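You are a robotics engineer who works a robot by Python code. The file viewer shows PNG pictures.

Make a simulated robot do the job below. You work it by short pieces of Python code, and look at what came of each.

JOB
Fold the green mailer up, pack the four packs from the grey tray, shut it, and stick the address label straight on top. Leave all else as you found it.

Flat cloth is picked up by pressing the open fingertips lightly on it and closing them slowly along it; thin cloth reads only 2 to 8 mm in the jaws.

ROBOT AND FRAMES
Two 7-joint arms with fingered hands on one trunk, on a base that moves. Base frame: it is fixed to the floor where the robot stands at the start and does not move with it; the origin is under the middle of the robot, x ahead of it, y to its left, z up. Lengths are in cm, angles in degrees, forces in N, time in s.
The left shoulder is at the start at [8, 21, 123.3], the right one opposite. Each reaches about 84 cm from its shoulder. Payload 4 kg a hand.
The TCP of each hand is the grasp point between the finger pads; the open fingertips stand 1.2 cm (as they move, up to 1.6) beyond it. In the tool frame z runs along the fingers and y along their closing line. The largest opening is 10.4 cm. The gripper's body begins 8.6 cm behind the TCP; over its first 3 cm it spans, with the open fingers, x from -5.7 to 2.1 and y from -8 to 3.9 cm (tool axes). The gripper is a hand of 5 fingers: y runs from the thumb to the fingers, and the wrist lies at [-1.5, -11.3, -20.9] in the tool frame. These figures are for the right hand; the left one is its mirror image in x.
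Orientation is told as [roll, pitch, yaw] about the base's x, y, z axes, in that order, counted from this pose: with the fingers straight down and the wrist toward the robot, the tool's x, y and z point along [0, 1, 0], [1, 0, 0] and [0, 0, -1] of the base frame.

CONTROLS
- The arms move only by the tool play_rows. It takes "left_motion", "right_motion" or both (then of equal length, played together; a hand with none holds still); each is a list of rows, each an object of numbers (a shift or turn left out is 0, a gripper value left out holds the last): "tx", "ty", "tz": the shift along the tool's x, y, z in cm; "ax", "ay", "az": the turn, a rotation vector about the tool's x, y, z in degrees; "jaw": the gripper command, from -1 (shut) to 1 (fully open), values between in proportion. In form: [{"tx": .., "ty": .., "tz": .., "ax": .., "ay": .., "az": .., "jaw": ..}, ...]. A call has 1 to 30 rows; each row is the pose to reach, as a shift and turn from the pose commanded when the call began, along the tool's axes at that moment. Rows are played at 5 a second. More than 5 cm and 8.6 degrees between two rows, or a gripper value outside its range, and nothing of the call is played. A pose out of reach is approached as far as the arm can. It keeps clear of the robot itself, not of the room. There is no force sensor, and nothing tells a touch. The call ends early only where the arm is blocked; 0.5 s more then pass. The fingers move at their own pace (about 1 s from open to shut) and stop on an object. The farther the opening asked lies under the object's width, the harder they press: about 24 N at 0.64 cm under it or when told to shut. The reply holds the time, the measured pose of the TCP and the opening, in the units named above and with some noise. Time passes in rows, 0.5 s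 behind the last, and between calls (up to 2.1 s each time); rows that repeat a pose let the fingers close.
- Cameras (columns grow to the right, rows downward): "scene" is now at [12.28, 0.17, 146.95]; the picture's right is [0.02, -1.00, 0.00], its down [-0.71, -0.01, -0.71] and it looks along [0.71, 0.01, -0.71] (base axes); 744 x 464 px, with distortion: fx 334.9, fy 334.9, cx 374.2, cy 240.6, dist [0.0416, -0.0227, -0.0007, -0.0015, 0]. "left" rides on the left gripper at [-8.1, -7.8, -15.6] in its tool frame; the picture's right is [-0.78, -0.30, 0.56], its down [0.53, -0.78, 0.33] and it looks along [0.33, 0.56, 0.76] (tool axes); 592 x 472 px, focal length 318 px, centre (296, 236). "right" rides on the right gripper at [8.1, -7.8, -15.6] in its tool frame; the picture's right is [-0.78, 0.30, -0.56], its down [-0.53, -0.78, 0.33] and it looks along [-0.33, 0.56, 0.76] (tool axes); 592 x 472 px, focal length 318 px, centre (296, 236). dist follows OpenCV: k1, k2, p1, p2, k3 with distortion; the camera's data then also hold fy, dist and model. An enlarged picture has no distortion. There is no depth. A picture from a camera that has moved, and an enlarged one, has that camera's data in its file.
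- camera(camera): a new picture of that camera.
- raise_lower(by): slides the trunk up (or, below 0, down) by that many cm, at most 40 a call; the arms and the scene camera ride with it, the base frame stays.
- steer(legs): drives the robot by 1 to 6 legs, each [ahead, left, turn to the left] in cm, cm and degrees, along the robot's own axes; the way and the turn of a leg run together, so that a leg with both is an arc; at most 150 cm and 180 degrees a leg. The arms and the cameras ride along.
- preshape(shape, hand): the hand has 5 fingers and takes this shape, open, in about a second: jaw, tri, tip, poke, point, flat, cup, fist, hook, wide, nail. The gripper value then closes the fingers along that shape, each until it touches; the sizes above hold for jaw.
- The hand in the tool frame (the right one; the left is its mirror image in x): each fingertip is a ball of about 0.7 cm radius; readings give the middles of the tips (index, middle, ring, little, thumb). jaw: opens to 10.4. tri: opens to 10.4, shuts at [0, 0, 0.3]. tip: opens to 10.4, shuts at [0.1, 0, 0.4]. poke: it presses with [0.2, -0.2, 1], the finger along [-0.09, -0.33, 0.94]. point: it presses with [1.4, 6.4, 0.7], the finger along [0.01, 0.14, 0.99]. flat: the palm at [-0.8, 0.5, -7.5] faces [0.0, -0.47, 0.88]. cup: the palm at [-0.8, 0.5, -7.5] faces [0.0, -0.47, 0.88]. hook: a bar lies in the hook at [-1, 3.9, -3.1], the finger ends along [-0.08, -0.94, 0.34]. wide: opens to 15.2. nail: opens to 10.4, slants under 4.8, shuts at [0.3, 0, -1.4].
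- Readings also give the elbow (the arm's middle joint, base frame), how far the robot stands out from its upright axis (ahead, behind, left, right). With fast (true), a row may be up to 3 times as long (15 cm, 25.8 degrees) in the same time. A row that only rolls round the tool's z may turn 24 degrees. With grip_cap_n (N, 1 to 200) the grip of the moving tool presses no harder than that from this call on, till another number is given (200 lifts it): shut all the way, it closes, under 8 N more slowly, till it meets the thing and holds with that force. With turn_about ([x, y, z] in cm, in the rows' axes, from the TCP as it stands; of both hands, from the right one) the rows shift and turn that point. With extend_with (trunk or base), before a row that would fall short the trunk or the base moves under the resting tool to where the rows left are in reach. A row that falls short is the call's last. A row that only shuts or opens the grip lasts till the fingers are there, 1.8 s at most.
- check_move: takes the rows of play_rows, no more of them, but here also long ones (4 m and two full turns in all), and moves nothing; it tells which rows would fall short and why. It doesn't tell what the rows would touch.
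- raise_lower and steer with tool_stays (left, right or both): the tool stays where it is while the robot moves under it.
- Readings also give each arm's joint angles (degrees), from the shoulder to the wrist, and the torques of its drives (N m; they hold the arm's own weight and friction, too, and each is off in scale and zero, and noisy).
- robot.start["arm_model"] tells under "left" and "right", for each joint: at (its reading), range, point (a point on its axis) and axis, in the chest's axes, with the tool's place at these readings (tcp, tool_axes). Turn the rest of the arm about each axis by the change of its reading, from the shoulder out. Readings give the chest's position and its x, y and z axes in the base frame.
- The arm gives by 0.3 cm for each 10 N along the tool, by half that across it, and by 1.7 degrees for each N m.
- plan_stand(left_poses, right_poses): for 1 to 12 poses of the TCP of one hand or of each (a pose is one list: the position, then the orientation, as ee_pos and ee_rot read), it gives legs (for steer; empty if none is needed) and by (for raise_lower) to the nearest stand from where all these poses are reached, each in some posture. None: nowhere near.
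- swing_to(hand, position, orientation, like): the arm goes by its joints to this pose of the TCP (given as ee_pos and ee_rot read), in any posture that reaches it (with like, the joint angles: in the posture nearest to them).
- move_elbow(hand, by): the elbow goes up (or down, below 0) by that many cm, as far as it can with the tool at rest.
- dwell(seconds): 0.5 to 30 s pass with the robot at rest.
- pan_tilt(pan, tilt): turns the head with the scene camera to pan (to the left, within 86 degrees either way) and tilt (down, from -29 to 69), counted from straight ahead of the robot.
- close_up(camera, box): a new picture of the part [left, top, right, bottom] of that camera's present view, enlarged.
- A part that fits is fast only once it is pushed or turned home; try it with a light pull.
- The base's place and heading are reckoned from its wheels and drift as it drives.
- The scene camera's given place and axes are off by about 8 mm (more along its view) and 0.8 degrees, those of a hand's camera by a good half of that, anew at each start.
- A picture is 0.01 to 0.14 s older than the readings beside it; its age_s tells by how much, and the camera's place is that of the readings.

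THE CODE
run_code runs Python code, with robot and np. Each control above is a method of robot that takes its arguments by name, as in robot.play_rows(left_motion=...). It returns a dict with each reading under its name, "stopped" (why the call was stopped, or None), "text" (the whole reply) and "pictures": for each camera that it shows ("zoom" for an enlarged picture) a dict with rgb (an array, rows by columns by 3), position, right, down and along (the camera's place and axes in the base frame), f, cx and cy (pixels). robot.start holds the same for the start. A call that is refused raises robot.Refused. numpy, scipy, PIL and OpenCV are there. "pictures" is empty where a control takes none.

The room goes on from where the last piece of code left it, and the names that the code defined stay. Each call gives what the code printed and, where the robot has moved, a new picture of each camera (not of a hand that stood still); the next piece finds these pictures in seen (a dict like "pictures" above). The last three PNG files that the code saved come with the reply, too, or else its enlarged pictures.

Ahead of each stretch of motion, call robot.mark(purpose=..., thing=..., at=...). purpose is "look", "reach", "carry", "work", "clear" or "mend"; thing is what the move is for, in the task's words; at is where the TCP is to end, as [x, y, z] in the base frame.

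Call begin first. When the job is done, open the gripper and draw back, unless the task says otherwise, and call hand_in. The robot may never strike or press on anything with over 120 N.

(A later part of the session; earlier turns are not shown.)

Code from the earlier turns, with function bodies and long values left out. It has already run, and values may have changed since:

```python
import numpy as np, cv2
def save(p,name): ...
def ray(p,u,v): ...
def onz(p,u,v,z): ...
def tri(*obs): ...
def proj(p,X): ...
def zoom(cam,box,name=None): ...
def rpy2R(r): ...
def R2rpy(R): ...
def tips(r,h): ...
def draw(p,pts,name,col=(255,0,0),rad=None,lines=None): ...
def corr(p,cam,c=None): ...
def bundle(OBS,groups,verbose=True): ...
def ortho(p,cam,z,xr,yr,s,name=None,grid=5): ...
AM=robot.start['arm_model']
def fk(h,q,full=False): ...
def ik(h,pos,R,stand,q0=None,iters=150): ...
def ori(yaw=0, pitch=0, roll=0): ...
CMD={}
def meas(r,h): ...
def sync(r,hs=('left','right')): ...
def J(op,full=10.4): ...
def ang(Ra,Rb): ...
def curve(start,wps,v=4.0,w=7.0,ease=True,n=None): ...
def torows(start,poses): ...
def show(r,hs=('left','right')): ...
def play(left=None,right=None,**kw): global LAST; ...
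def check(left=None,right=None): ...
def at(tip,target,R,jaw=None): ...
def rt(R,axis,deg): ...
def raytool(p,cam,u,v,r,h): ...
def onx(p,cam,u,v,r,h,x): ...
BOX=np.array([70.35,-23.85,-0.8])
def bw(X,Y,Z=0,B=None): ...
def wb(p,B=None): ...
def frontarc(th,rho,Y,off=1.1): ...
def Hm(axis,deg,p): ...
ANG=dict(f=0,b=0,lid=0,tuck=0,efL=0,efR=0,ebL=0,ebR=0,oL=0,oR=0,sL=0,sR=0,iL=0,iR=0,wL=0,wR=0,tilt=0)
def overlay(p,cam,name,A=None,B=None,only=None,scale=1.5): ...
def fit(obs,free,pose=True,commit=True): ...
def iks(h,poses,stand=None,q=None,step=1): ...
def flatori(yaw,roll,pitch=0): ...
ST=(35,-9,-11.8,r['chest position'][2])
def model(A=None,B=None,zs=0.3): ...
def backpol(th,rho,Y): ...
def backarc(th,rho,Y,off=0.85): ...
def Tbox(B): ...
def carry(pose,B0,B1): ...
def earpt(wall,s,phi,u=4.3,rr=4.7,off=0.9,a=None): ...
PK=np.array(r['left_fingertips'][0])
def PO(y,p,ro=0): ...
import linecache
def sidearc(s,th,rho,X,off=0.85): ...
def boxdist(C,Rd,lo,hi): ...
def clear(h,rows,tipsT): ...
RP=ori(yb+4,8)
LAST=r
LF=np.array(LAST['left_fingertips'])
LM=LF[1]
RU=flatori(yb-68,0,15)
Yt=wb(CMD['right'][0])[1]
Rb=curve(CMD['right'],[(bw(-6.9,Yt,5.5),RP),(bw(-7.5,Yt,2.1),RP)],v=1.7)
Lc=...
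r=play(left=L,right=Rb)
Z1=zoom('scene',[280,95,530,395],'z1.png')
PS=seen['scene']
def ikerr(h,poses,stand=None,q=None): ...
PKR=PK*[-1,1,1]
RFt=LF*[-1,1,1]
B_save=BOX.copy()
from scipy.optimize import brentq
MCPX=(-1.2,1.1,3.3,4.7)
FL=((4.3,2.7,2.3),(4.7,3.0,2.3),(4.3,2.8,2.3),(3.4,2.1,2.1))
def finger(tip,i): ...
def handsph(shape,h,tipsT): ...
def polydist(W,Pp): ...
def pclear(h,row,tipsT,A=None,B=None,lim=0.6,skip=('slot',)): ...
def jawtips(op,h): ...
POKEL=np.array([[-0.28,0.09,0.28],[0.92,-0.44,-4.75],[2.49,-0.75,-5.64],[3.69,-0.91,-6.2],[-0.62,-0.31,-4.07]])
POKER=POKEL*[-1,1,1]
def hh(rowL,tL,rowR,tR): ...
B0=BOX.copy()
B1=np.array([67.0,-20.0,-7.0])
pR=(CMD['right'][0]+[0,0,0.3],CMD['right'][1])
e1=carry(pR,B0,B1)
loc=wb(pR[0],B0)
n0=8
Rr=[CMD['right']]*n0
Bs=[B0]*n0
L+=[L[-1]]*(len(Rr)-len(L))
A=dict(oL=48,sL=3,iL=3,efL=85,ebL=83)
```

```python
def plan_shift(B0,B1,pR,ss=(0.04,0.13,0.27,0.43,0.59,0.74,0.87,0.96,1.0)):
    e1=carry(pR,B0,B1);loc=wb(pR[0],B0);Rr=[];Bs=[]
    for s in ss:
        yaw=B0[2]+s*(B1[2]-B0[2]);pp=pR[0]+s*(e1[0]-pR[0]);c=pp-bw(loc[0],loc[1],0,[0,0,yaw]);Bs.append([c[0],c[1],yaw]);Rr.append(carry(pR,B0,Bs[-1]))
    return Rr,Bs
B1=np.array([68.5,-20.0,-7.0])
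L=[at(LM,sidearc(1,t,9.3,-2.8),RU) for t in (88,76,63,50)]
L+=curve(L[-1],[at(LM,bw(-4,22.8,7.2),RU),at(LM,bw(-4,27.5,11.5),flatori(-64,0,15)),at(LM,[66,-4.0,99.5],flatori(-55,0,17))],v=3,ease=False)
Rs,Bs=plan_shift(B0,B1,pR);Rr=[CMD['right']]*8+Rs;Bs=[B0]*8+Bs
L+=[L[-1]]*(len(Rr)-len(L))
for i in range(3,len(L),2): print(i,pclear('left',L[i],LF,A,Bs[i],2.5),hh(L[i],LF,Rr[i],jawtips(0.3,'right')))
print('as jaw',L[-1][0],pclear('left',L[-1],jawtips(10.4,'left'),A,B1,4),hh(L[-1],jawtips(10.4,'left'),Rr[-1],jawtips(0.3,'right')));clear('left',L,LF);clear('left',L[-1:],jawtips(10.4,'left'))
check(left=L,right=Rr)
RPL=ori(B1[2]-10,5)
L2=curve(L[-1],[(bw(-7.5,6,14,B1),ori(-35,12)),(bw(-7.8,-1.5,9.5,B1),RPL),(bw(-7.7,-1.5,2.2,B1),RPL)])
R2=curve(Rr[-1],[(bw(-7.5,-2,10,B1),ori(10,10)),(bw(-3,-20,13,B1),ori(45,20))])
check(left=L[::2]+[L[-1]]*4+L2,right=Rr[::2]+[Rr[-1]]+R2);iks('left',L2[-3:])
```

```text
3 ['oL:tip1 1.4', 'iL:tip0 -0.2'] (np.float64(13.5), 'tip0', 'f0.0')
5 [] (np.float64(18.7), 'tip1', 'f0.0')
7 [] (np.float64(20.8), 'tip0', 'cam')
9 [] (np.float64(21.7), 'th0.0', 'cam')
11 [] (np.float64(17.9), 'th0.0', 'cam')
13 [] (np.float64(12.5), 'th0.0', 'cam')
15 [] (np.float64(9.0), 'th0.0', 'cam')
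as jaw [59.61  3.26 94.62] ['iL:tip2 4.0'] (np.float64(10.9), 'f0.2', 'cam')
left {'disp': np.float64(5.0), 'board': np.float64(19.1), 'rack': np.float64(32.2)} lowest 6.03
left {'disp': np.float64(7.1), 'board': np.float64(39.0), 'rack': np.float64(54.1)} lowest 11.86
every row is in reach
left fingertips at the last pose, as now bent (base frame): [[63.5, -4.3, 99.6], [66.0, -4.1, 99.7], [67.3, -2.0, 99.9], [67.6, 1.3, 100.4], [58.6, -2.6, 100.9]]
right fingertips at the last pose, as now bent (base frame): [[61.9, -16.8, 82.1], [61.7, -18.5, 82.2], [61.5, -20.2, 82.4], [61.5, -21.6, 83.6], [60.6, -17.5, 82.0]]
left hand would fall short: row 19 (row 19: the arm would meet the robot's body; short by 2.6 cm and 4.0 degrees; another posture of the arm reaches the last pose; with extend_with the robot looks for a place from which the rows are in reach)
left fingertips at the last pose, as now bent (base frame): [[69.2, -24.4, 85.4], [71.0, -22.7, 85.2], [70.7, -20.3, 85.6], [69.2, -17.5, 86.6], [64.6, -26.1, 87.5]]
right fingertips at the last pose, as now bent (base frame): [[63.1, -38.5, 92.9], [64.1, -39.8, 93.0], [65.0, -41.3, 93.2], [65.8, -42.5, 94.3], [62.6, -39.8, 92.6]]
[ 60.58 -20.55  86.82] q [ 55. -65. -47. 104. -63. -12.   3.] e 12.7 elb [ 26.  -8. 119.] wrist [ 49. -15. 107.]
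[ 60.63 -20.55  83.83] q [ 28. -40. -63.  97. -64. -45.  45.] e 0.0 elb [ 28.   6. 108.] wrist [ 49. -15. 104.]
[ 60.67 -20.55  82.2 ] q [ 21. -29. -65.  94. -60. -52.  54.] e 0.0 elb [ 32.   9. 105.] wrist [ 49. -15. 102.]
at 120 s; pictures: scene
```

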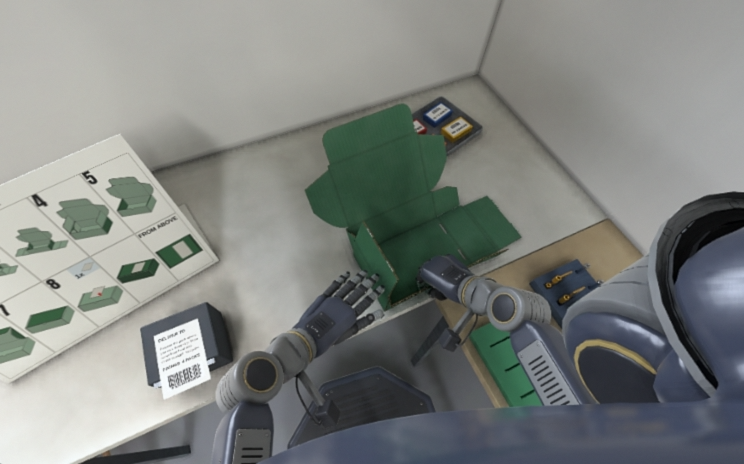

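```python
def chk(left=None,right=None):
    M={h:list(m) for h,m in (('left',left),('right',right)) if m}
    N=max(len(m) for m in M.values())
    for h in M: M[h]+= [M[h][-1]]*(N-len(M[h]))
    idx=np.unique(np.linspace(0,N-1,min(N,30)).round().astype(int))
    t=robot.check_move(**{h+'_motion':torows(CMD[h],[M[h][i] for i in idx]) for h in M})['text']
    return ' | '.join(l[:230] for l in t.split('\n') if 'fingertips' not in l)
for B1 in ([69,-18,-12],[71,-19,-12],[73,-20,-12],[71,-21,-15],[73,-23,-15]):
  for pt in (5,-3):
    RPL=ori(B1[2]-10,pt)
    L2=curve(L[-1],[(bw(-7.5,6,14,B1),ori(-35,8)),(bw(-7.8,-1.5,9.5,B1),RPL),(bw(-7.7,-1.5,2.2,B1),RPL)])
    R2=curve(CMD['right'],[(bw(-7.5,-2,10,B1),ori(10,10)),(bw(-3,-20,13,B1),ori(45,20))])
    print(B1,pt,chk(left=L[::2]+[L[-1]]*4+L2,right=R2))
```

```text
[69, -18, -12] 5 left hand would fall short: row 19 (row 19: the arm would meet the robot's body; short by 3.1 cm and 4.0 degrees; another posture of the arm reaches the last pose; with extend_with the robot looks for a place from which the rows a
[69, -18, -12] -3 left hand would fall short: row 18 (row 18: the arm would meet the robot's body; short by 1.1 cm and 2.0 degrees; another posture of the arm reaches the last pose; with extend_with the robot looks for a place from which the rows a
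[71, -19, -12] 5 every row is in reach
[71, -19, -12] -3 every row is in reach
[73, -20, -12] 5 every row is in reach
[73, -20, -12] -3 every row is in reach
[71, -21, -15] 5 every row is in reach
[71, -21, -15] -3 every row is in reach
[73, -23, -15] 5 every row is in reach
[73, -23, -15] -3 every row is in reach
at 120 s; pictures: scene
```

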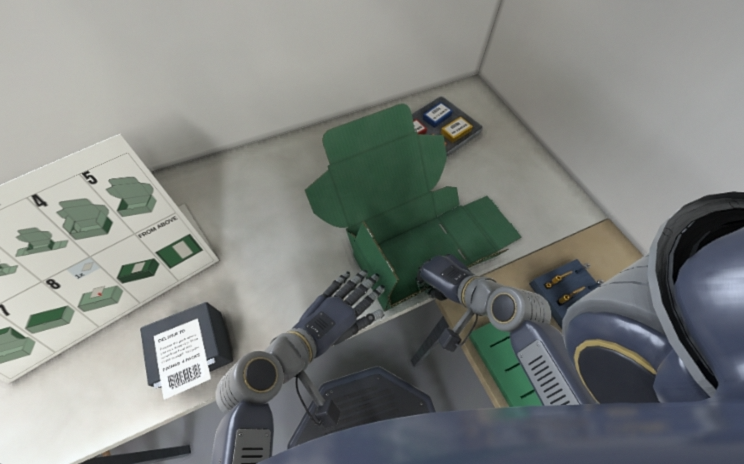

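```python
B1=np.array([72.5,-22.0,-12.0])
BOX[:]=B1;yb=B1[2]
print(' back ear',ikerr('right',[at(PKR,earpt('b',-1,p,4.4,5,a=55),PO(yb+72,24,-14)) for p in (-12,45,90,135,176)]))
print(' front ear',ikerr('right',[at(PKR,earpt('f',-1,p,4.4,5,a=85),PO(yb+98,24,0)) for p in (-12,45,90,135,176)]))
for yw,pt in ((72,15),(55,10)):
    ps=[at(RFt[1],p,flatori(yb+yw,0,pt)) for p in (bw(-5.3,-28.6,2.2),bw(-3,-21.5,1.1),sidearc(-1,50,9.5,-2.8),sidearc(-1,95,9.2,-2.8))]
    print(' side',yw,ikerr('right',ps));clear('right',ps,RFt)
print(' ear pinch',ikerr('right',[(bw(5,-11.25,6),PO(yb+90,0,-5)),(bw(2,-11.25,4),PO(yb+90,0,-35))]))
print(' roll R',ikerr('right',[(bw(0,y_,z_),ori(yb+95,p_)) for y_,z_,p_ in ((-26,8,15),(-15,8,35),(-10,8,35),(-11,3,0))]))
print(' roll L',ikerr('left',[(bw(0,y_,z_),ori(yb-95,p_)) for y_,z_,p_ in ((26,8,15),(15,8,35),(10,8,35),(11,3,0))]))
BOX[:]=B0
L=[at(LM,sidearc(1,t,9.3,-2.8),RU) for t in (88,76,63,50)]
L+=curve(L[-1],[at(LM,bw(-4,22.8,7.2),RU),at(LM,bw(-4,27.5,11.5),flatori(-64,0,15)),at(LM,[68,-5.0,100],flatori(-50,0,17))],v=3,ease=False)
Rs,Bs=plan_shift(B0,B1,pR);Rr=[CMD['right']]*8+Rs;Bs=[B0]*8+Bs
L+=[L[-1]]*(len(Rr)-len(L))
for i in range(5,len(L),2): print(i,pclear('left',L[i],LF,A,Bs[i],2.5),hh(L[i],LF,Rr[i],jawtips(0.3,'right')))
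print('as jaw',L[-1][0],pclear('left',L[-1],jawtips(10.4,'left'),A,B1,4),hh(L[-1],jawtips(10.4,'left'),Rr[-1],jawtips(0.3,'right')));clear('left',L,LF);clear('left',L[-1:],jawtips(10.4,'left'))
print(chk(left=L,right=Rr))
```

```text
back ear [(np.float64(0.0), 24, 6), (np.float64(0.0), 23, 6), (np.float64(0.0), 27, 6), (np.float64(0.0), 35, 6), (np.float64(0.0), 40, 6)]
 front ear [(np.float64(0.0), 20, 1), (np.float64(0.0), 5, 1), (np.float64(1.6), 1, 1), (np.float64(0.9), 1, 1), (np.float64(0.0), 9, 1)]
 side 72 [(np.float64(0.0), 18, 1), (np.float64(0.0), 22, 1), (np.float64(0.0), 27, 2), (np.float64(0.0), 32, 2)]
right {'disp': np.float64(36.9), 'board': np.float64(4.8), 'rack': np.float64(-2.2)} lowest 0.4
 side 55 [(np.float64(0.0), 26, 2), (np.float64(0.0), 34, 2), (np.float64(0.0), 33, 2), (np.float64(0.0), 33, 2)]
right {'disp': np.float64(36.2), 'board': np.float64(2.9), 'rack': np.float64(-2.1)} lowest 0.4
 ear pinch [(np.float64(0.0), 11, 6), (np.float64(0.0), 49, 4)]
 roll R [(np.float64(0.8), 1, 1), (np.float64(5.5), 1, 1), (np.float64(6.3), 1, 1), (np.float64(7.1), 1, 1)]
 roll L [(np.float64(0.0), 4, 6), (np.float64(0.0), 17, 6), (np.float64(0.0), 27, 6), (np.float64(0.0), 38, 6)]
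5 [] (np.float64(18.8), 'th0.0', 'cam')
7 [] (np.float64(20.8), 'tip0', 'cam')
9 [] (np.float64(21.0), 'th0.0', 'cam')
11 [] (np.float64(16.7), 'th0.0', 'cam')
13 [] (np.float64(10.7), 'th0.0', 'cam')
15 [] (np.float64(6.7), 'th0.0', 'cam')
as jaw [61.    1.68 95.12] [] (np.float64(8.0), 'f0.2', 'cam')
left {'disp': np.float64(5.0), 'board': np.float64(19.1), 'rack': np.float64(32.2)} lowest 6.03
left {'disp': np.float64(6.7), 'board': np.float64(38.8), 'rack': np.float64(53.3)} lowest 12.36
every row is in reach
at 120 s; pictures: scene
```

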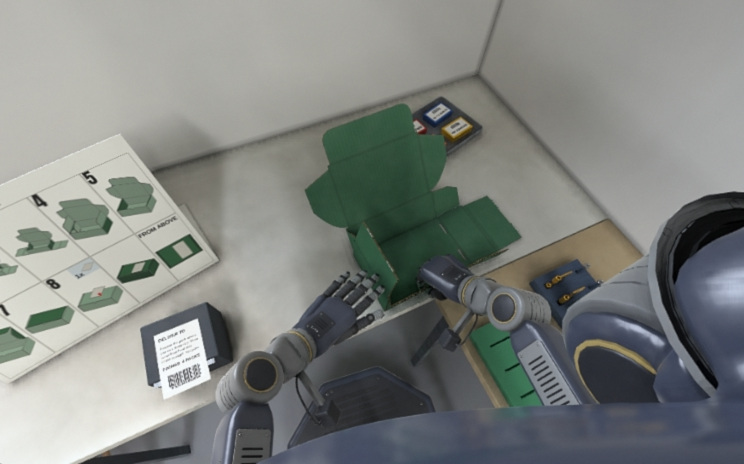

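```python
for B1 in ([72.5,-22,-12],[72,-20,-13],[71,-19,-15]):
  for yf,pf in ((98,24),(90,18)):
    BOX[:]=B1;yb=B1[2]
    RE=PO(yb+72,24,-14);RE2=PO(yb+yf,pf,0)
    seq=[carry(pR,B0,B1),(bw(-7.5,0,10),ori(yb+15,10)),(bw(-3,-18,12),ori(yb+50,15)),at(PKR,bw(11,-22,6),RE)]
    seq+=[at(PKR,earpt('b',-1,p,4.4,5,a=55),RE) for p in (-12,45,90,135,176,90)]
    seq+=[at(PKR,bw(-2,-17,11),PO(yb+88,20,-4)),at(PKR,bw(-10,-20,9),RE2)]
    seq+=[at(PKR,earpt('f',-1,p,4.4,5,a=85),RE2) for p in (-12,45,90,135,176,90)]
    Ls=[L[5],L[9],L[-1],(bw(-7.5,6,14),ori(-35,8)),(bw(-7.8,-1.5,9.5),ori(yb-10,5)),(bw(-7.7,-1.5,2.2),ori(yb-10,5))]
    print(B1,yf,chk(left=Ls,right=seq))
BOX[:]=B0
```

```text
[72.5, -22, -12] 98 every row is in reach
[72.5, -22, -12] 90 every row is in reach
[72, -20, -13] 98 left hand would fall short: row 5 (row 5: the arm would meet the robot's body; short by 0.7 cm and 1.0 degrees; another posture of the arm reaches the last pose; with extend_with the robot looks for a place from which the rows are
[72, -20, -13] 90 left hand would fall short: row 5 (row 5: the arm would meet the robot's body; short by 0.7 cm and 1.0 degrees; another posture of the arm reaches the last pose; with extend_with the robot looks for a place from which the rows are
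[71, -19, -15] 98 every row is in reach
[71, -19, -15] 90 every row is in reach
at 120 s; pictures: scene
```

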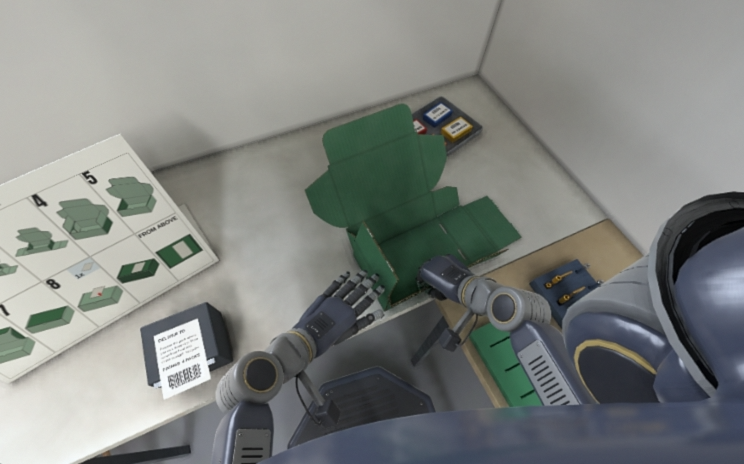

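```python
B1=np.array([72.5,-21.0,-13.0])
Rs,Bs=plan_shift(B0,B1,pR);Rr=[CMD['right']]*8+Rs
L=L[:len(Rr)]+[L[-1]]*(len(Rr)-len(L))
robot.mark(purpose='carry',thing='green mailer',at=list(Rr[-1][0]))
r=play(left=L,right=Rr);BOX[:]=B1;ANG.update(oL=48,sL=2,iL=2,efL=85,ebL=83)
Z1=zoom('scene',[200,90,480,370],'z1.png');overlay(Z1,'scene','z2.png')
```

```text
t 124.9 stopped None chest z 130.27
  left [61.03  1.52 95.32] [0.1, -16.8, -49.8] err [ 0.03 -0.16  0.2 ] 0.3deg w 0.0 elbow [22.31, 7.13, 113.19] q [17.4, -51.8, 16.2, 134.6, 66.0, -68.0, -80.9]
  right [ 65.52 -17.66  82.58] [-0.2, -8.0, -3.1] err [-0.04  0.07  0.18] 0.4deg w 0.0 elbow [22.13, -19.77, 108.2] q [26.9, -39.3, -42.2, 103.8, -36.3, -29.9, 13.7]
at 125 s; pictures: scene, right, left, z1.png, z2.png
```

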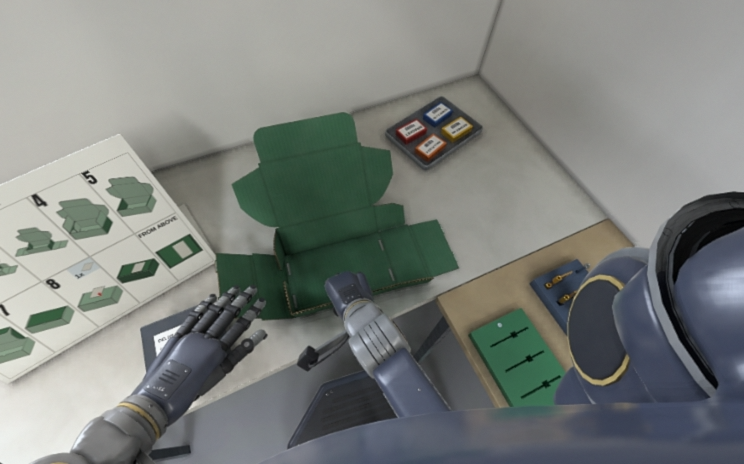

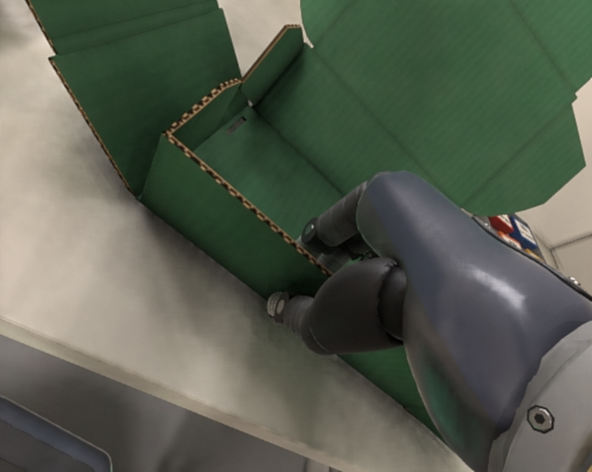

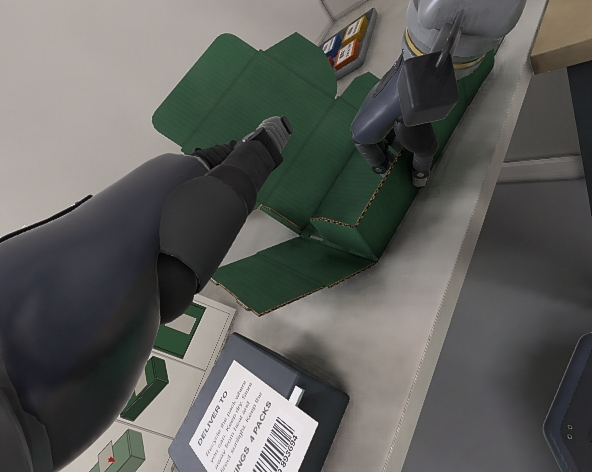

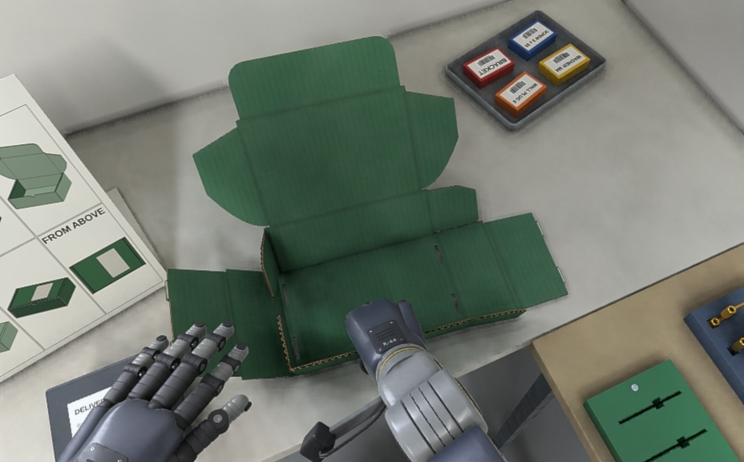

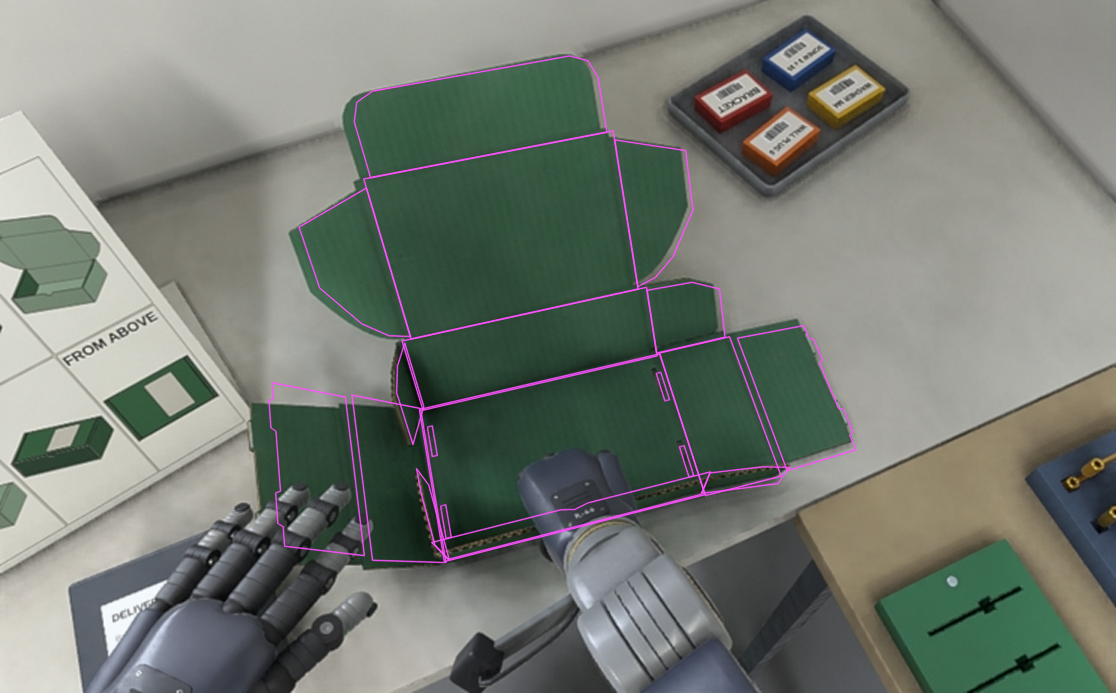

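```python
PL,PR=seen['left'],seen['right']
fit([(Z1,'scene',531,212,'iR',10),(Z1,'scene',568,295,'iR',1),(Z1,'scene',193,155,'wL',4),(Z1,'scene',454,98,'wR',4),(Z1,'scene',168,269,'iL',10),
(PL,'left',261,315,'iL',1),(PL,'left',376,262,'base',0),(PR,'right',168,132,'f',1),(PR,'right',51,57,'oL',1),(PR,'right',242,80,'efL',2),(PR,'right',297,26,'ebL',3),(PR,'right',574,102,'wR',5)],['f','b','oL','sL','efL','ebL'])
overlay(Z1,'scene','z1.png');overlay(PL,'left','z2.png');overlay(PR,'right','z3.png')
```

```text
BOX [ 72.72 -20.84 -11.61] {'f': np.float64(77.6), 'b': np.float64(56.2), 'oL': np.float64(36.6), 'sL': np.float64(2.8), 'efL': np.float64(88.0), 'ebL': np.float64(78.4)} res cm [0.09 0.14 0.1  0.24 0.06 0.09 0.12 0.09 0.2  0.06 0.31 0.24]
at 125 s; pictures: z1.png, z2.png, z3.png
```

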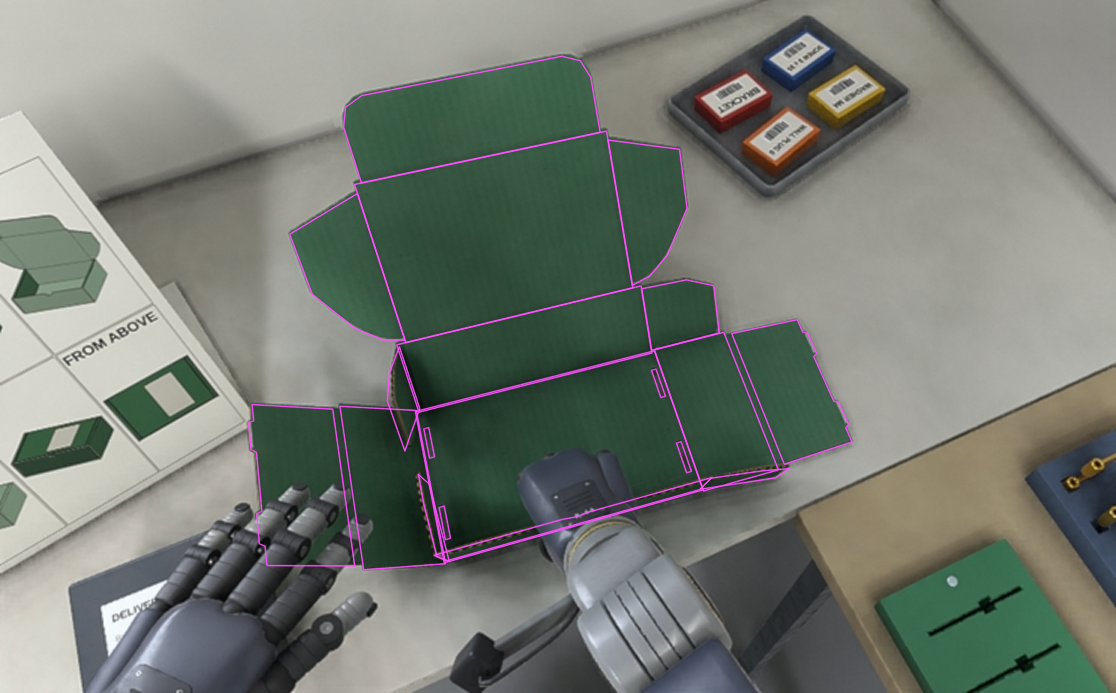

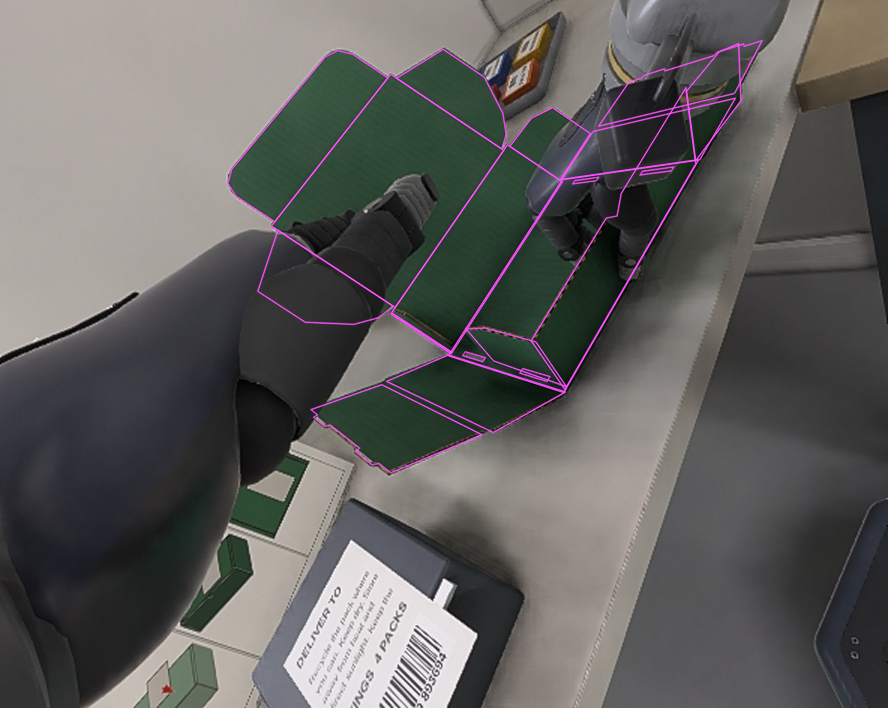

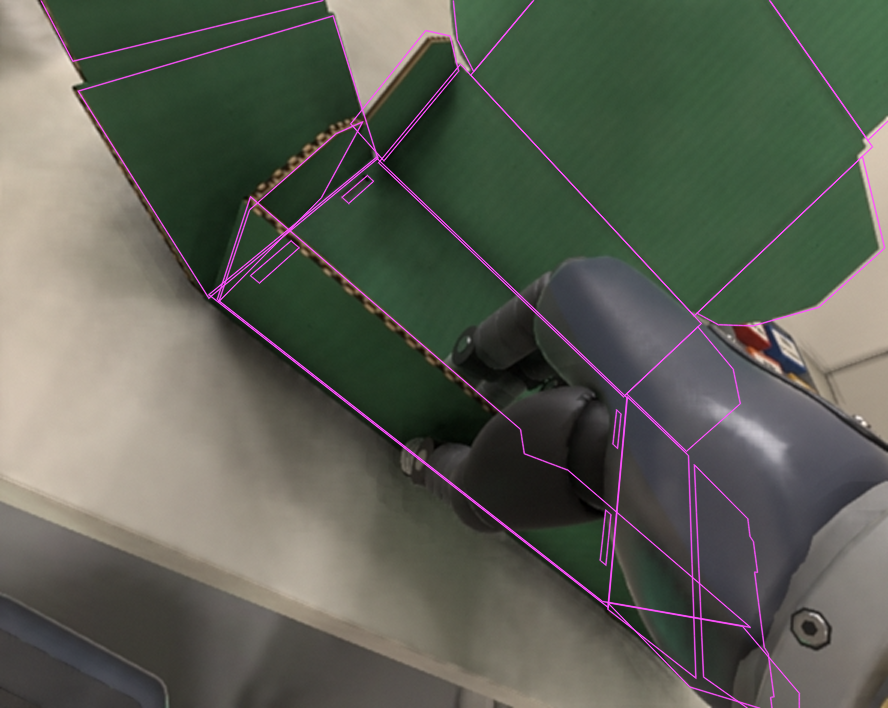

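```python
yb=BOX[2];RE=PO(yb+72,24,-14);RPL=ori(yb-9,5)
p0=CMD['right'][0];Rn=CMD['right'][1]
Rr=[(p0+[0,0,0.2],Rn,J(3.6)),(p0+[0,0,0.3],Rn,J(3.6))]
Rr+=curve(Rr[-1],[(p0+bw(-0.7,0,4)-bw(0,0,0),Rn),(p0+bw(-0.5,-1.5,7.8)-bw(0,0,0),ori(yb+14,8)),(bw(-3,-15,12),ori(yb+45,15)),at(PKR,bw(9.5,-24.5,7.5),RE)],v=3.6,ease=False)
L=[(CMD['left'][0],CMD['left'][1],J(4.6))]*5
L+=curve(CMD['left'],[(bw(-8.3,8,13.5),ori(-35,9)),(bw(-8.5,-0.7,9.6),RPL),(bw(-8.3,-1.5,6),RPL),(bw(-7.85,-1.5,2.3),RPL)],v=3.4)
print(len(L),len(Rr))
N=max(len(L),len(Rr));L+=[L[-1]]*(N-len(L));Rr+=[Rr[-1]]*(N-len(Rr))
for i in range(N): print(i,pclear('left',L[i],jawtips(4.6,'left'),dict(f=74),None,0.8),pclear('right',Rr[i],jawtips(3.6,'right'),dict(f=75),None,0.8),hh(L[i],jawtips(4.6,'left'),Rr[i],jawtips(3.6,'right')))
print(chk(left=L,right=Rr))
phis=[-22,-12,0,12,28,46,64,82,100,118,136,152,166,176]
for p in phis:
    row=at(PKR,earpt('b',-1,p,4.4,np.interp(p,[0,60],[5.7,4.7])),RE)
    print(p,wb(row[0]),pclear('right',row,POKER,dict(ebR=max(p,0)),None,0.5))
```

```text
17 14
0 [] [] (np.float64(7.0), 'f0.2', 'cam')
1 [] [] (np.float64(7.0), 'f0.2', 'cam')
2 [] [] (np.float64(7.0), 'f0.1', 'cam')
3 [] [] (np.float64(9.0), 'f0.0', 'cam')
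4 [] [] (np.float64(12.3), 'f0.0', 'cam')
5 [] [] (np.float64(16.0), 'f0.0', 'cam')
6 [] [] (np.float64(18.9), 'f0.2', 'f0.1')
7 [] [] (np.float64(19.6), 'f0.2', 'f0.1')
8 [] [] (np.float64(20.0), 'f0.1', 'f0.1')
9 [] [] (np.float64(19.9), 'f0.1', 'f0.1')
10 [] [] (np.float64(19.7), 'f0.1', 'f0.1')
11 [] [] (np.float64(19.4), 'f0.1', 'f0.1')
12 [] [] (np.float64(19.8), 'f0.1', 'f0.1')
13 [] [] (np.float64(21.5), 'f0.1', 'f0.1')
14 [] [] (np.float64(21.0), 'f0.1', 'f0.1')
15 [] [] (np.float64(21.3), 'f0.1', 'f0.1')
16 [] [] (np.float64(21.4), 'f0.1', 'f0.1')
every row is in reach
-22 [ 12.2  -16.78   2.41] ['ebR:f0.1 -0.6', 'wR:f1.1 0.1']
-12 [ 11.45 -17.22   2.91] ['ebR:f0.1 -0.7', 'wR:f1.1 0.2']
0 [ 10.48 -17.53   3.56] ['ebR:f0.2 -0.8']
12 [  9.52 -17.4    4.21] ['ebR:f0.2 -0.9']
28 [  8.35 -16.87   4.98] ['ebR:f0.2 -0.8']
46 [  7.3  -15.91   5.68] ['ebR:f0.2 -0.8']
64 [  6.55 -14.7    6.19] ['ebR:f0.2 -0.6']
82 [  5.97 -13.38   6.58] ['ebR:f0.2 -0.9']
100 [  5.76 -11.9    6.72] ['ebR:f0.2 -0.6']
118 [  5.93 -10.42   6.6 ] ['ebR:f0.2 -0.1']
136 [ 6.48 -9.08  6.23] ['ebR:f0.2 0.4']
152 [ 7.24 -8.1   5.73] ['ebR:tip0 0.3']
166 [ 8.06 -7.49  5.18] ['ebR:tip0 0.3']
176 [ 8.72 -7.21  4.74] ['ebR:tip0 0.2']
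at 125 s; pictures: scene
```

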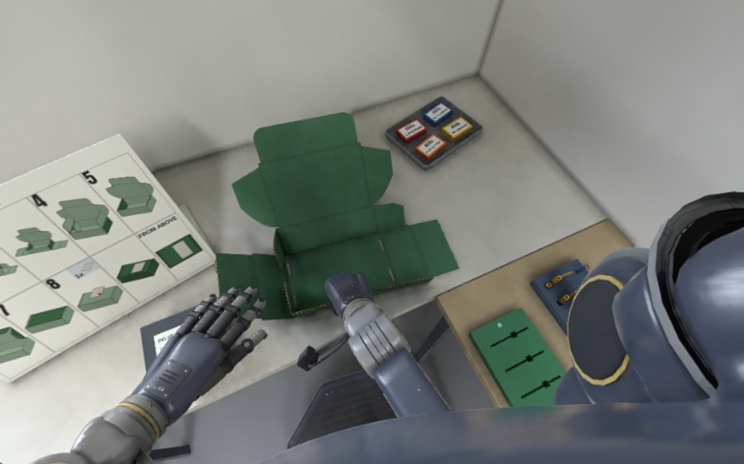

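```python
robot.mark(purpose='reach',thing='green mailer front wall',at=list(L[-1][0]))
r=robot.preshape(shape='jaw',hand='left');LAST=r
pL=L[-1]
L+=[(pL[0],pL[1],-1),(pL[0],pL[1],-1),(pL[0]-[0,0,0.45],pL[1],-1)]
r=play(left=L,right=Rr)
robot.mark(purpose='reach',thing='green mailer right back ear',at=list(Rr[-1][0]))
r=robot.preshape(shape='poke',hand='right');LAST=r;show(r);print(r['right_fingertips'])
Z1=zoom('scene',[200,90,480,370],'z1.png');overlay(Z1,'scene','z2.png')
```

```text
t 133.8 stopped None chest z 130.36
  left [ 64.84 -20.95  82.31] [0.0, -5.2, -20.9] err [ 0.11 -0.23  0.46] 0.4deg w 0.0 elbow [32.64, 7.38, 104.02] q [29.8, -27.5, -66.1, 94.1, -50.6, -47.1, 39.3]
  right [ 76.78 -47.26  87.79] [-13.9, -23.8, 60.1] err [-0.14  0.04  0.04] 0.3deg w 3.46 elbow [49.78, -35.02, 102.83] q [14.3, 26.5, 38.4, 63.7, 43.9, -103.2, -117.1]
t 135.4 stopped None chest z 130.35
  left [ 64.84 -20.97  82.3 ] [0.0, -5.1, -21.0] err [ 0.11 -0.25  0.45] 0.4deg w 0.0 elbow [32.64, 7.38, 104.02] q [29.8, -27.5, -66.2, 94.1, -50.5, -47.1, 39.2]
  right [ 76.79 -47.28  87.79] [-13.9, -23.8, 60.1] err [-0.13  0.02  0.04] 0.3deg w 0.01 elbow [49.62, -35.51, 102.98] q [14.3, 26.6, 38.4, 63.7, 43.8, -103.2, -117.1]
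[[0.27, 0.39, 0.35], [-0.84, -0.36, -4.53], [-2.5, -0.69, -5.2], [-3.96, -0.93, -5.54], [1.1, 0.04, -3.88]]
at 135 s; pictures: scene, right, left, z1.png, z2.png
```

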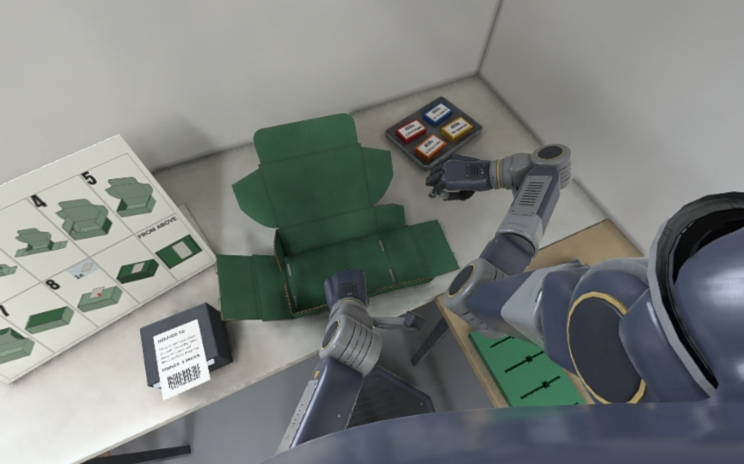

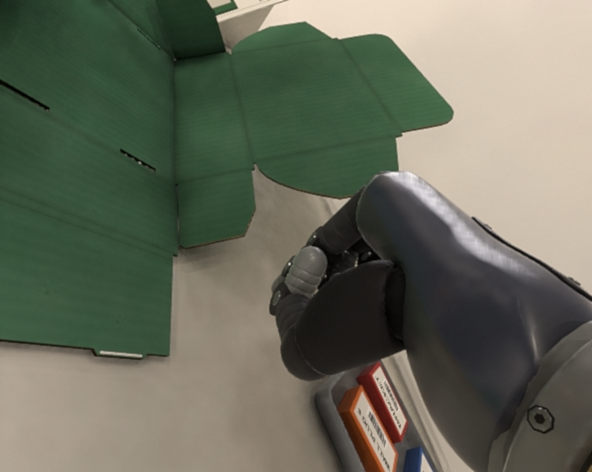

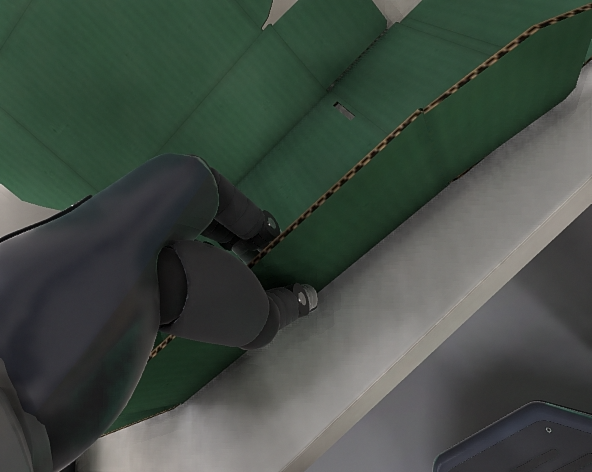

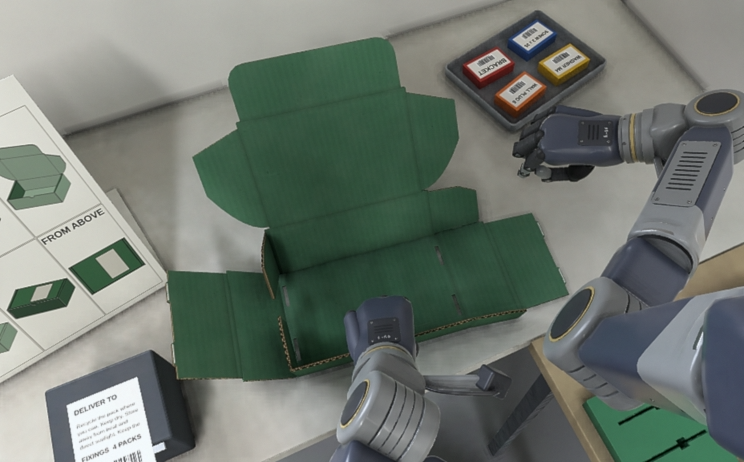

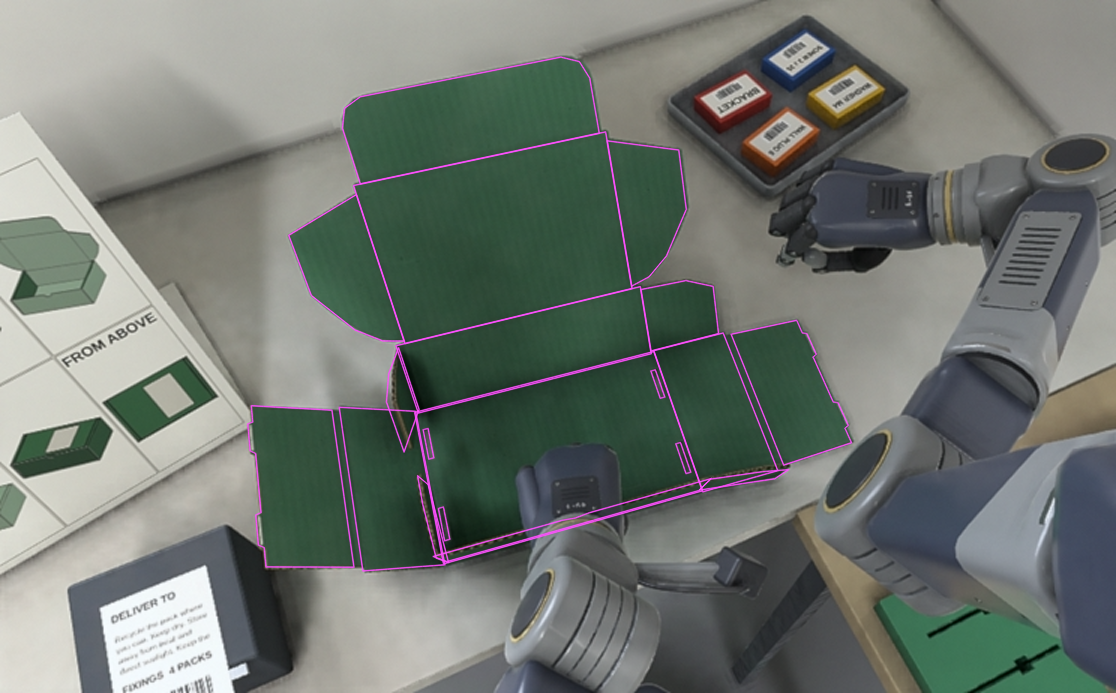

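```python
PL,PR=seen['left'],seen['right'];POKER=np.array(LAST['right_fingertips']);PKR=POKER[0]
fit([(Z1,'scene',532,213,'iR',10),(Z1,'scene',568,295,'iR',1),(Z1,'scene',193,156,'wL',4),(Z1,'scene',454,98,'wR',4),(Z1,'scene',167,271,'iL',10),(Z1,'scene',178,379,'iL',1),
(PR,'right',168,356,'iR',11-1),(PR,'right',180,249,'ebR',1),(PR,'right',245,236,'ebR',2),(PR,'right',305,22,'wL',4),(PL,'left',421,110,'f',5)],['f','b','oL','ebR'])
overlay(PL,'left','z2.png');overlay(PR,'right','z3.png')
yb=BOX[2]
for yw,pt,ro in ((72,24,-14),(72,24,0),(72,33,-5),(72,33,-14),(60,30,0),(85,30,-8)):
    RE=PO(yb+yw,pt,ro)
    for tp in ((12.5,-16.6,1.6),(13.5,-16.8,1.8)):
        print(yw,pt,ro,tp,pclear('right',at(PKR,bw(*tp),RE),POKER,None,None,2.0))
```

```text
BOX [ 72.71 -21.01 -11.52] {'f': np.float64(78.2), 'b': np.float64(56.7), 'oL': np.float64(35.1), 'ebR': np.float64(-2.8)} res cm [0.12 0.17 0.07 0.19 0.06 0.12 0.16 0.18 0.11 0.16 0.12]
72 24 -14 (12.5, -16.6, 1.6) ['ebR:f0.1 -0.6', 'wR:f1.1 0.7']
72 24 -14 (13.5, -16.8, 1.8) ['ebR:th0.0 -0.0', 'wR:f1.0 0.6']
72 24 0 (12.5, -16.6, 1.6) ['ebR:th0.0 0.1', 'wR:f1.0 0.9']
72 24 0 (13.5, -16.8, 1.8) ['ebR:th0.0 1.0', 'wR:f0.0 0.9']
72 33 -5 (12.5, -16.6, 1.6) ['ebR:th0.0 -0.2', 'wR:f1.1 1.3']
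72 33 -5 (13.5, -16.8, 1.8) ['ebR:th0.0 0.5', 'wR:f0.1 1.5']
72 33 -14 (12.5, -16.6, 1.6) ['ebR:f0.1 -0.4', 'wR:f1.1 1.1']
72 33 -14 (13.5, -16.8, 1.8) ['ebR:th0.0 -0.1', 'wR:f1.1 1.3']
60 30 0 (12.5, -16.6, 1.6) ['ebR:th0.0 -0.2', 'wR:f0.1 1.4']
60 30 0 (13.5, -16.8, 1.8) ['ebR:th0.0 0.5', 'wR:f0.1 1.4']
85 30 -8 (12.5, -16.6, 1.6) ['ebR:f0.1 -0.3', 'wR:f1.1 0.9']
85 30 -8 (13.5, -16.8, 1.8) ['ebR:f0.1 0.6', 'wR:f1.0 1.2']
at 135 s; pictures: z2.png, z3.png
```

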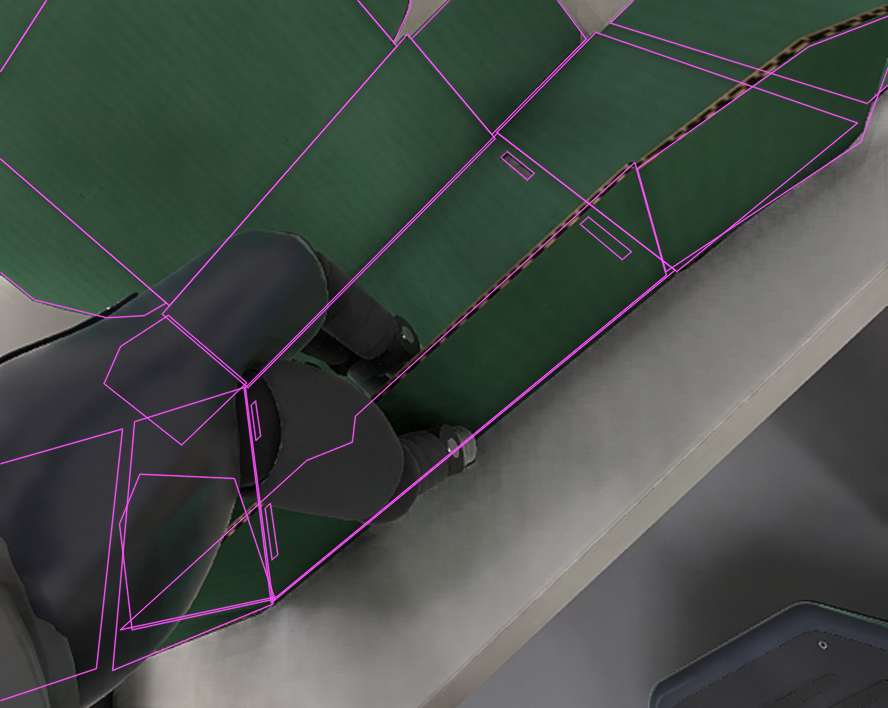

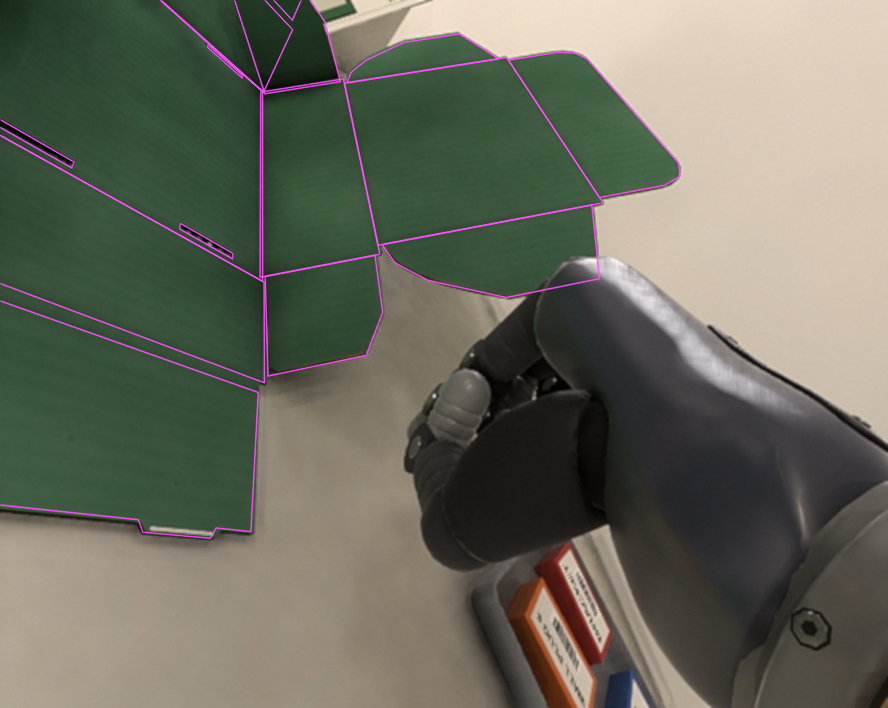

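```python
def contact_angle(h,row,tipsT,key,lo,A=None,hi=180):
    C,Rd=handsph(None,h,tipsT);W=C@row[1].T+row[0]
    for a in np.arange(lo,hi+1,2):
        d=polydist(W,model({**(A or {}),key:a},zs=0.15)[key])-Rd
        if d.min()>=0: break
    return a,handsph.names[d.argmin()],wb(W[d.argmin()]).round(1)
def REp(p): return PO(yb+72,np.interp(p,[0,90],[28,24]),np.interp(p,[0,100],[0,-14]))
Ra=curve(CMD['right'],[at(PKR,bw(13.3,-21.5,3.0),REp(0)),at(PKR,bw(13.5,-16.9,1.8),REp(0))],v=2.6,ease=False)
for a in Ra: print(pclear('right',a,POKER,None,None,1.0))
phis=[-14,0,14,30,47,64,82,100,118,136,152,166,178]
Rb=[at(PKR,earpt('b',-1,p,4.4,np.interp(p,[0,60],[5.5,4.7])),REp(p)) for p in phis]
a=-2
for p,row in zip(phis,Rb):
    a,nm,w=contact_angle('right',row,POKER,'ebR',a)
    print(p,a,nm,w,pclear('right',row,POKER,dict(ebR=a),None,1.2,skip=('slot','ebR')),hh(CMD['left'],jawtips(0.3,'left'),row,POKER))
print(chk(right=Ra+Rb));clear('right',Ra+Rb,POKER)
```

```text
[]
[]
[]
[]
['ebR:th0.0 1.0']
-14 10 f0.1 [ 11.5 -15.7   6.1] ['wR:f1.1 0.2'] (np.float64(18.8), 'f0.1', 'f0.1')
0 22 f0.1 [ 10.4 -16.1   6.8] ['wR:f1.1 0.5'] (np.float64(18.3), 'f0.1', 'f0.1')
14 36 f0.1 [  9.2 -15.9   7.5] ['wR:f2.1 0.9'] (np.float64(17.4), 'f0.1', 'f0.1')
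30 50 f0.1 [  8.  -15.3   8.3] [] (np.float64(16.2), 'f0.1', 'f0.1')
47 66 f0.2 [  7.2 -14.3   7.6] [] (np.float64(14.8), 'f0.0', 'f0.1')
64 82 f0.2 [  6.4 -13.1   8. ] [] (np.float64(13.4), 'f0.0', 'f0.1')
82 96 f0.2 [  5.8 -11.8   8.4] [] (np.float64(12.0), 'f0.0', 'f0.1')
100 110 f0.2 [  5.5 -10.3   8.5] [] (np.float64(10.7), 'cam', 'cam')
118 122 f0.2 [ 5.7 -8.8  8.4] [] (np.float64(9.6), 'cam', 'cam')
136 136 tip0 [ 6.5 -8.5  6. ] [] (np.float64(9.1), 'cam', 'cam')
152 152 tip0 [ 7.3 -7.5  5.5] [] (np.float64(9.1), 'cam', 'cam')
166 166 tip0 [ 8.1 -6.9  4.9] ['b:tip0 1.2'] (np.float64(9.5), 'cam', 'cam')
178 178 tip0 [ 8.9 -6.6  4.4] ['b:tip0 0.2', 'lid:f3.2 0.9'] (np.float64(9.6), 'f0.0', 'cam')
every row is in reach
right {'disp': np.float64(31.8), 'board': np.float64(14.8), 'rack': np.float64(11.3)} lowest 1.1
at 135 s; pictures: scene
```

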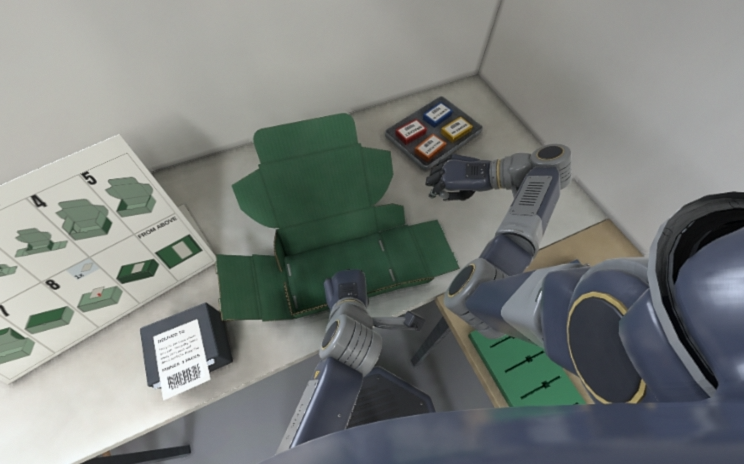

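```python
Ra=curve(CMD['right'],[at(PKR,bw(13.3,-21.5,3.0),REp(0)),at(PKR,bw(13.4,-17.3,1.8),REp(0))],v=2.6,ease=False)
Rb=[at(PKR,earpt('b',-1,p,4.4,np.interp(p,[0,80],[6.0,4.7])),REp(p)) for p in phis]+[at(PKR,earpt('b',-1,180,4.4,4.7),REp(180))]
RE2=PO(yb+98,24,0)
Rc=[at(PKR,earpt('b',-1,p,4.4,4.7),REp(120)) for p in (152,124,96,70)]
Rc+=curve(Rc[-1],[at(PKR,bw(3,-18,8.6),PO(yb+78,22,-9)),at(PKR,bw(-6,-21.3,8.4),PO(yb+92,22,-2)),at(PKR,bw(-10.8,-20.6,6.0),RE2),at(PKR,bw(-10.8,-17.4,4.2),RE2)],v=3.6,ease=False)
for a in Rc[4:]: print(wb(a[0]),pclear('right',a,POKER,dict(ebR=80,efR=-4),None,1.2))
ph2=[-6,8,24,42,60,80,100,118,136,152,166,177,179]
Rd=[at(PKR,earpt('f',-1,p,4.4,np.interp(p,[0,60],[5.7,4.7])),RE2) for p in ph2]
a=-4
for p,row in zip(ph2,Rd):
    a,nm,w=contact_angle('right',row,POKER,'efR',a)
    print(p,a,nm,w,pclear('right',row,POKER,dict(efR=a,ebR=80),None,1.2,skip=('slot','efR')),hh(CMD['left'],jawtips(0.3,'left'),row,POKER))
print(chk(right=Ra+Rb+Rc+Rd));clear('right',Rc+Rd,POKER)
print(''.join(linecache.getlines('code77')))
```

```text
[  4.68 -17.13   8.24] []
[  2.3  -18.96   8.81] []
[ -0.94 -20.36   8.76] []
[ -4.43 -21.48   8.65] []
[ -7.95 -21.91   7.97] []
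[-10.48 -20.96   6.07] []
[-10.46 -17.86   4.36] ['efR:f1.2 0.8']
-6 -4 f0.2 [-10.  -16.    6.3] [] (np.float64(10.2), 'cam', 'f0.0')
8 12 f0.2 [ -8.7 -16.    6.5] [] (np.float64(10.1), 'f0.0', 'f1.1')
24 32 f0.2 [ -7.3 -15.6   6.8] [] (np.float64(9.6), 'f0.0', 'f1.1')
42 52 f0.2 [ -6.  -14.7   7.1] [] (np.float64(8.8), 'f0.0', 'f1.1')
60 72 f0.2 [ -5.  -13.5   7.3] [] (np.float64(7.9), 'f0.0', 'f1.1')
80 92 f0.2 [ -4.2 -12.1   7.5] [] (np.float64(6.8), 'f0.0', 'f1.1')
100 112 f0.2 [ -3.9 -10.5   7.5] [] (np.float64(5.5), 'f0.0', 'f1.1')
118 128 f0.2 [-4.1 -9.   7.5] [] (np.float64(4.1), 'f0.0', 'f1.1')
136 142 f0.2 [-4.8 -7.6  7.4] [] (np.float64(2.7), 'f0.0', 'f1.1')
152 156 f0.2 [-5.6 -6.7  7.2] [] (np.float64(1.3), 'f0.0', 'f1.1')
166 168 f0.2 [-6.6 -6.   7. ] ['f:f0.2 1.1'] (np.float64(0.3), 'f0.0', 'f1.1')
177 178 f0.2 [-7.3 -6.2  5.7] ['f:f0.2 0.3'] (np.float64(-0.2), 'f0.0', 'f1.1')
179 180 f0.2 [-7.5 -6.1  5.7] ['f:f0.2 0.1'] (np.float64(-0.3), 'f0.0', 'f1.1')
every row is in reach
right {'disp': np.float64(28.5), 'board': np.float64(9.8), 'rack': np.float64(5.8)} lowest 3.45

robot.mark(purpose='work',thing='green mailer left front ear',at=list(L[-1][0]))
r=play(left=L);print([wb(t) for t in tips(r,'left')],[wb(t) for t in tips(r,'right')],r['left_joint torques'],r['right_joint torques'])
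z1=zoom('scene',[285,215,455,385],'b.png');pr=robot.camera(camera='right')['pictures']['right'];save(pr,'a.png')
at 135 s; pictures: scene
```

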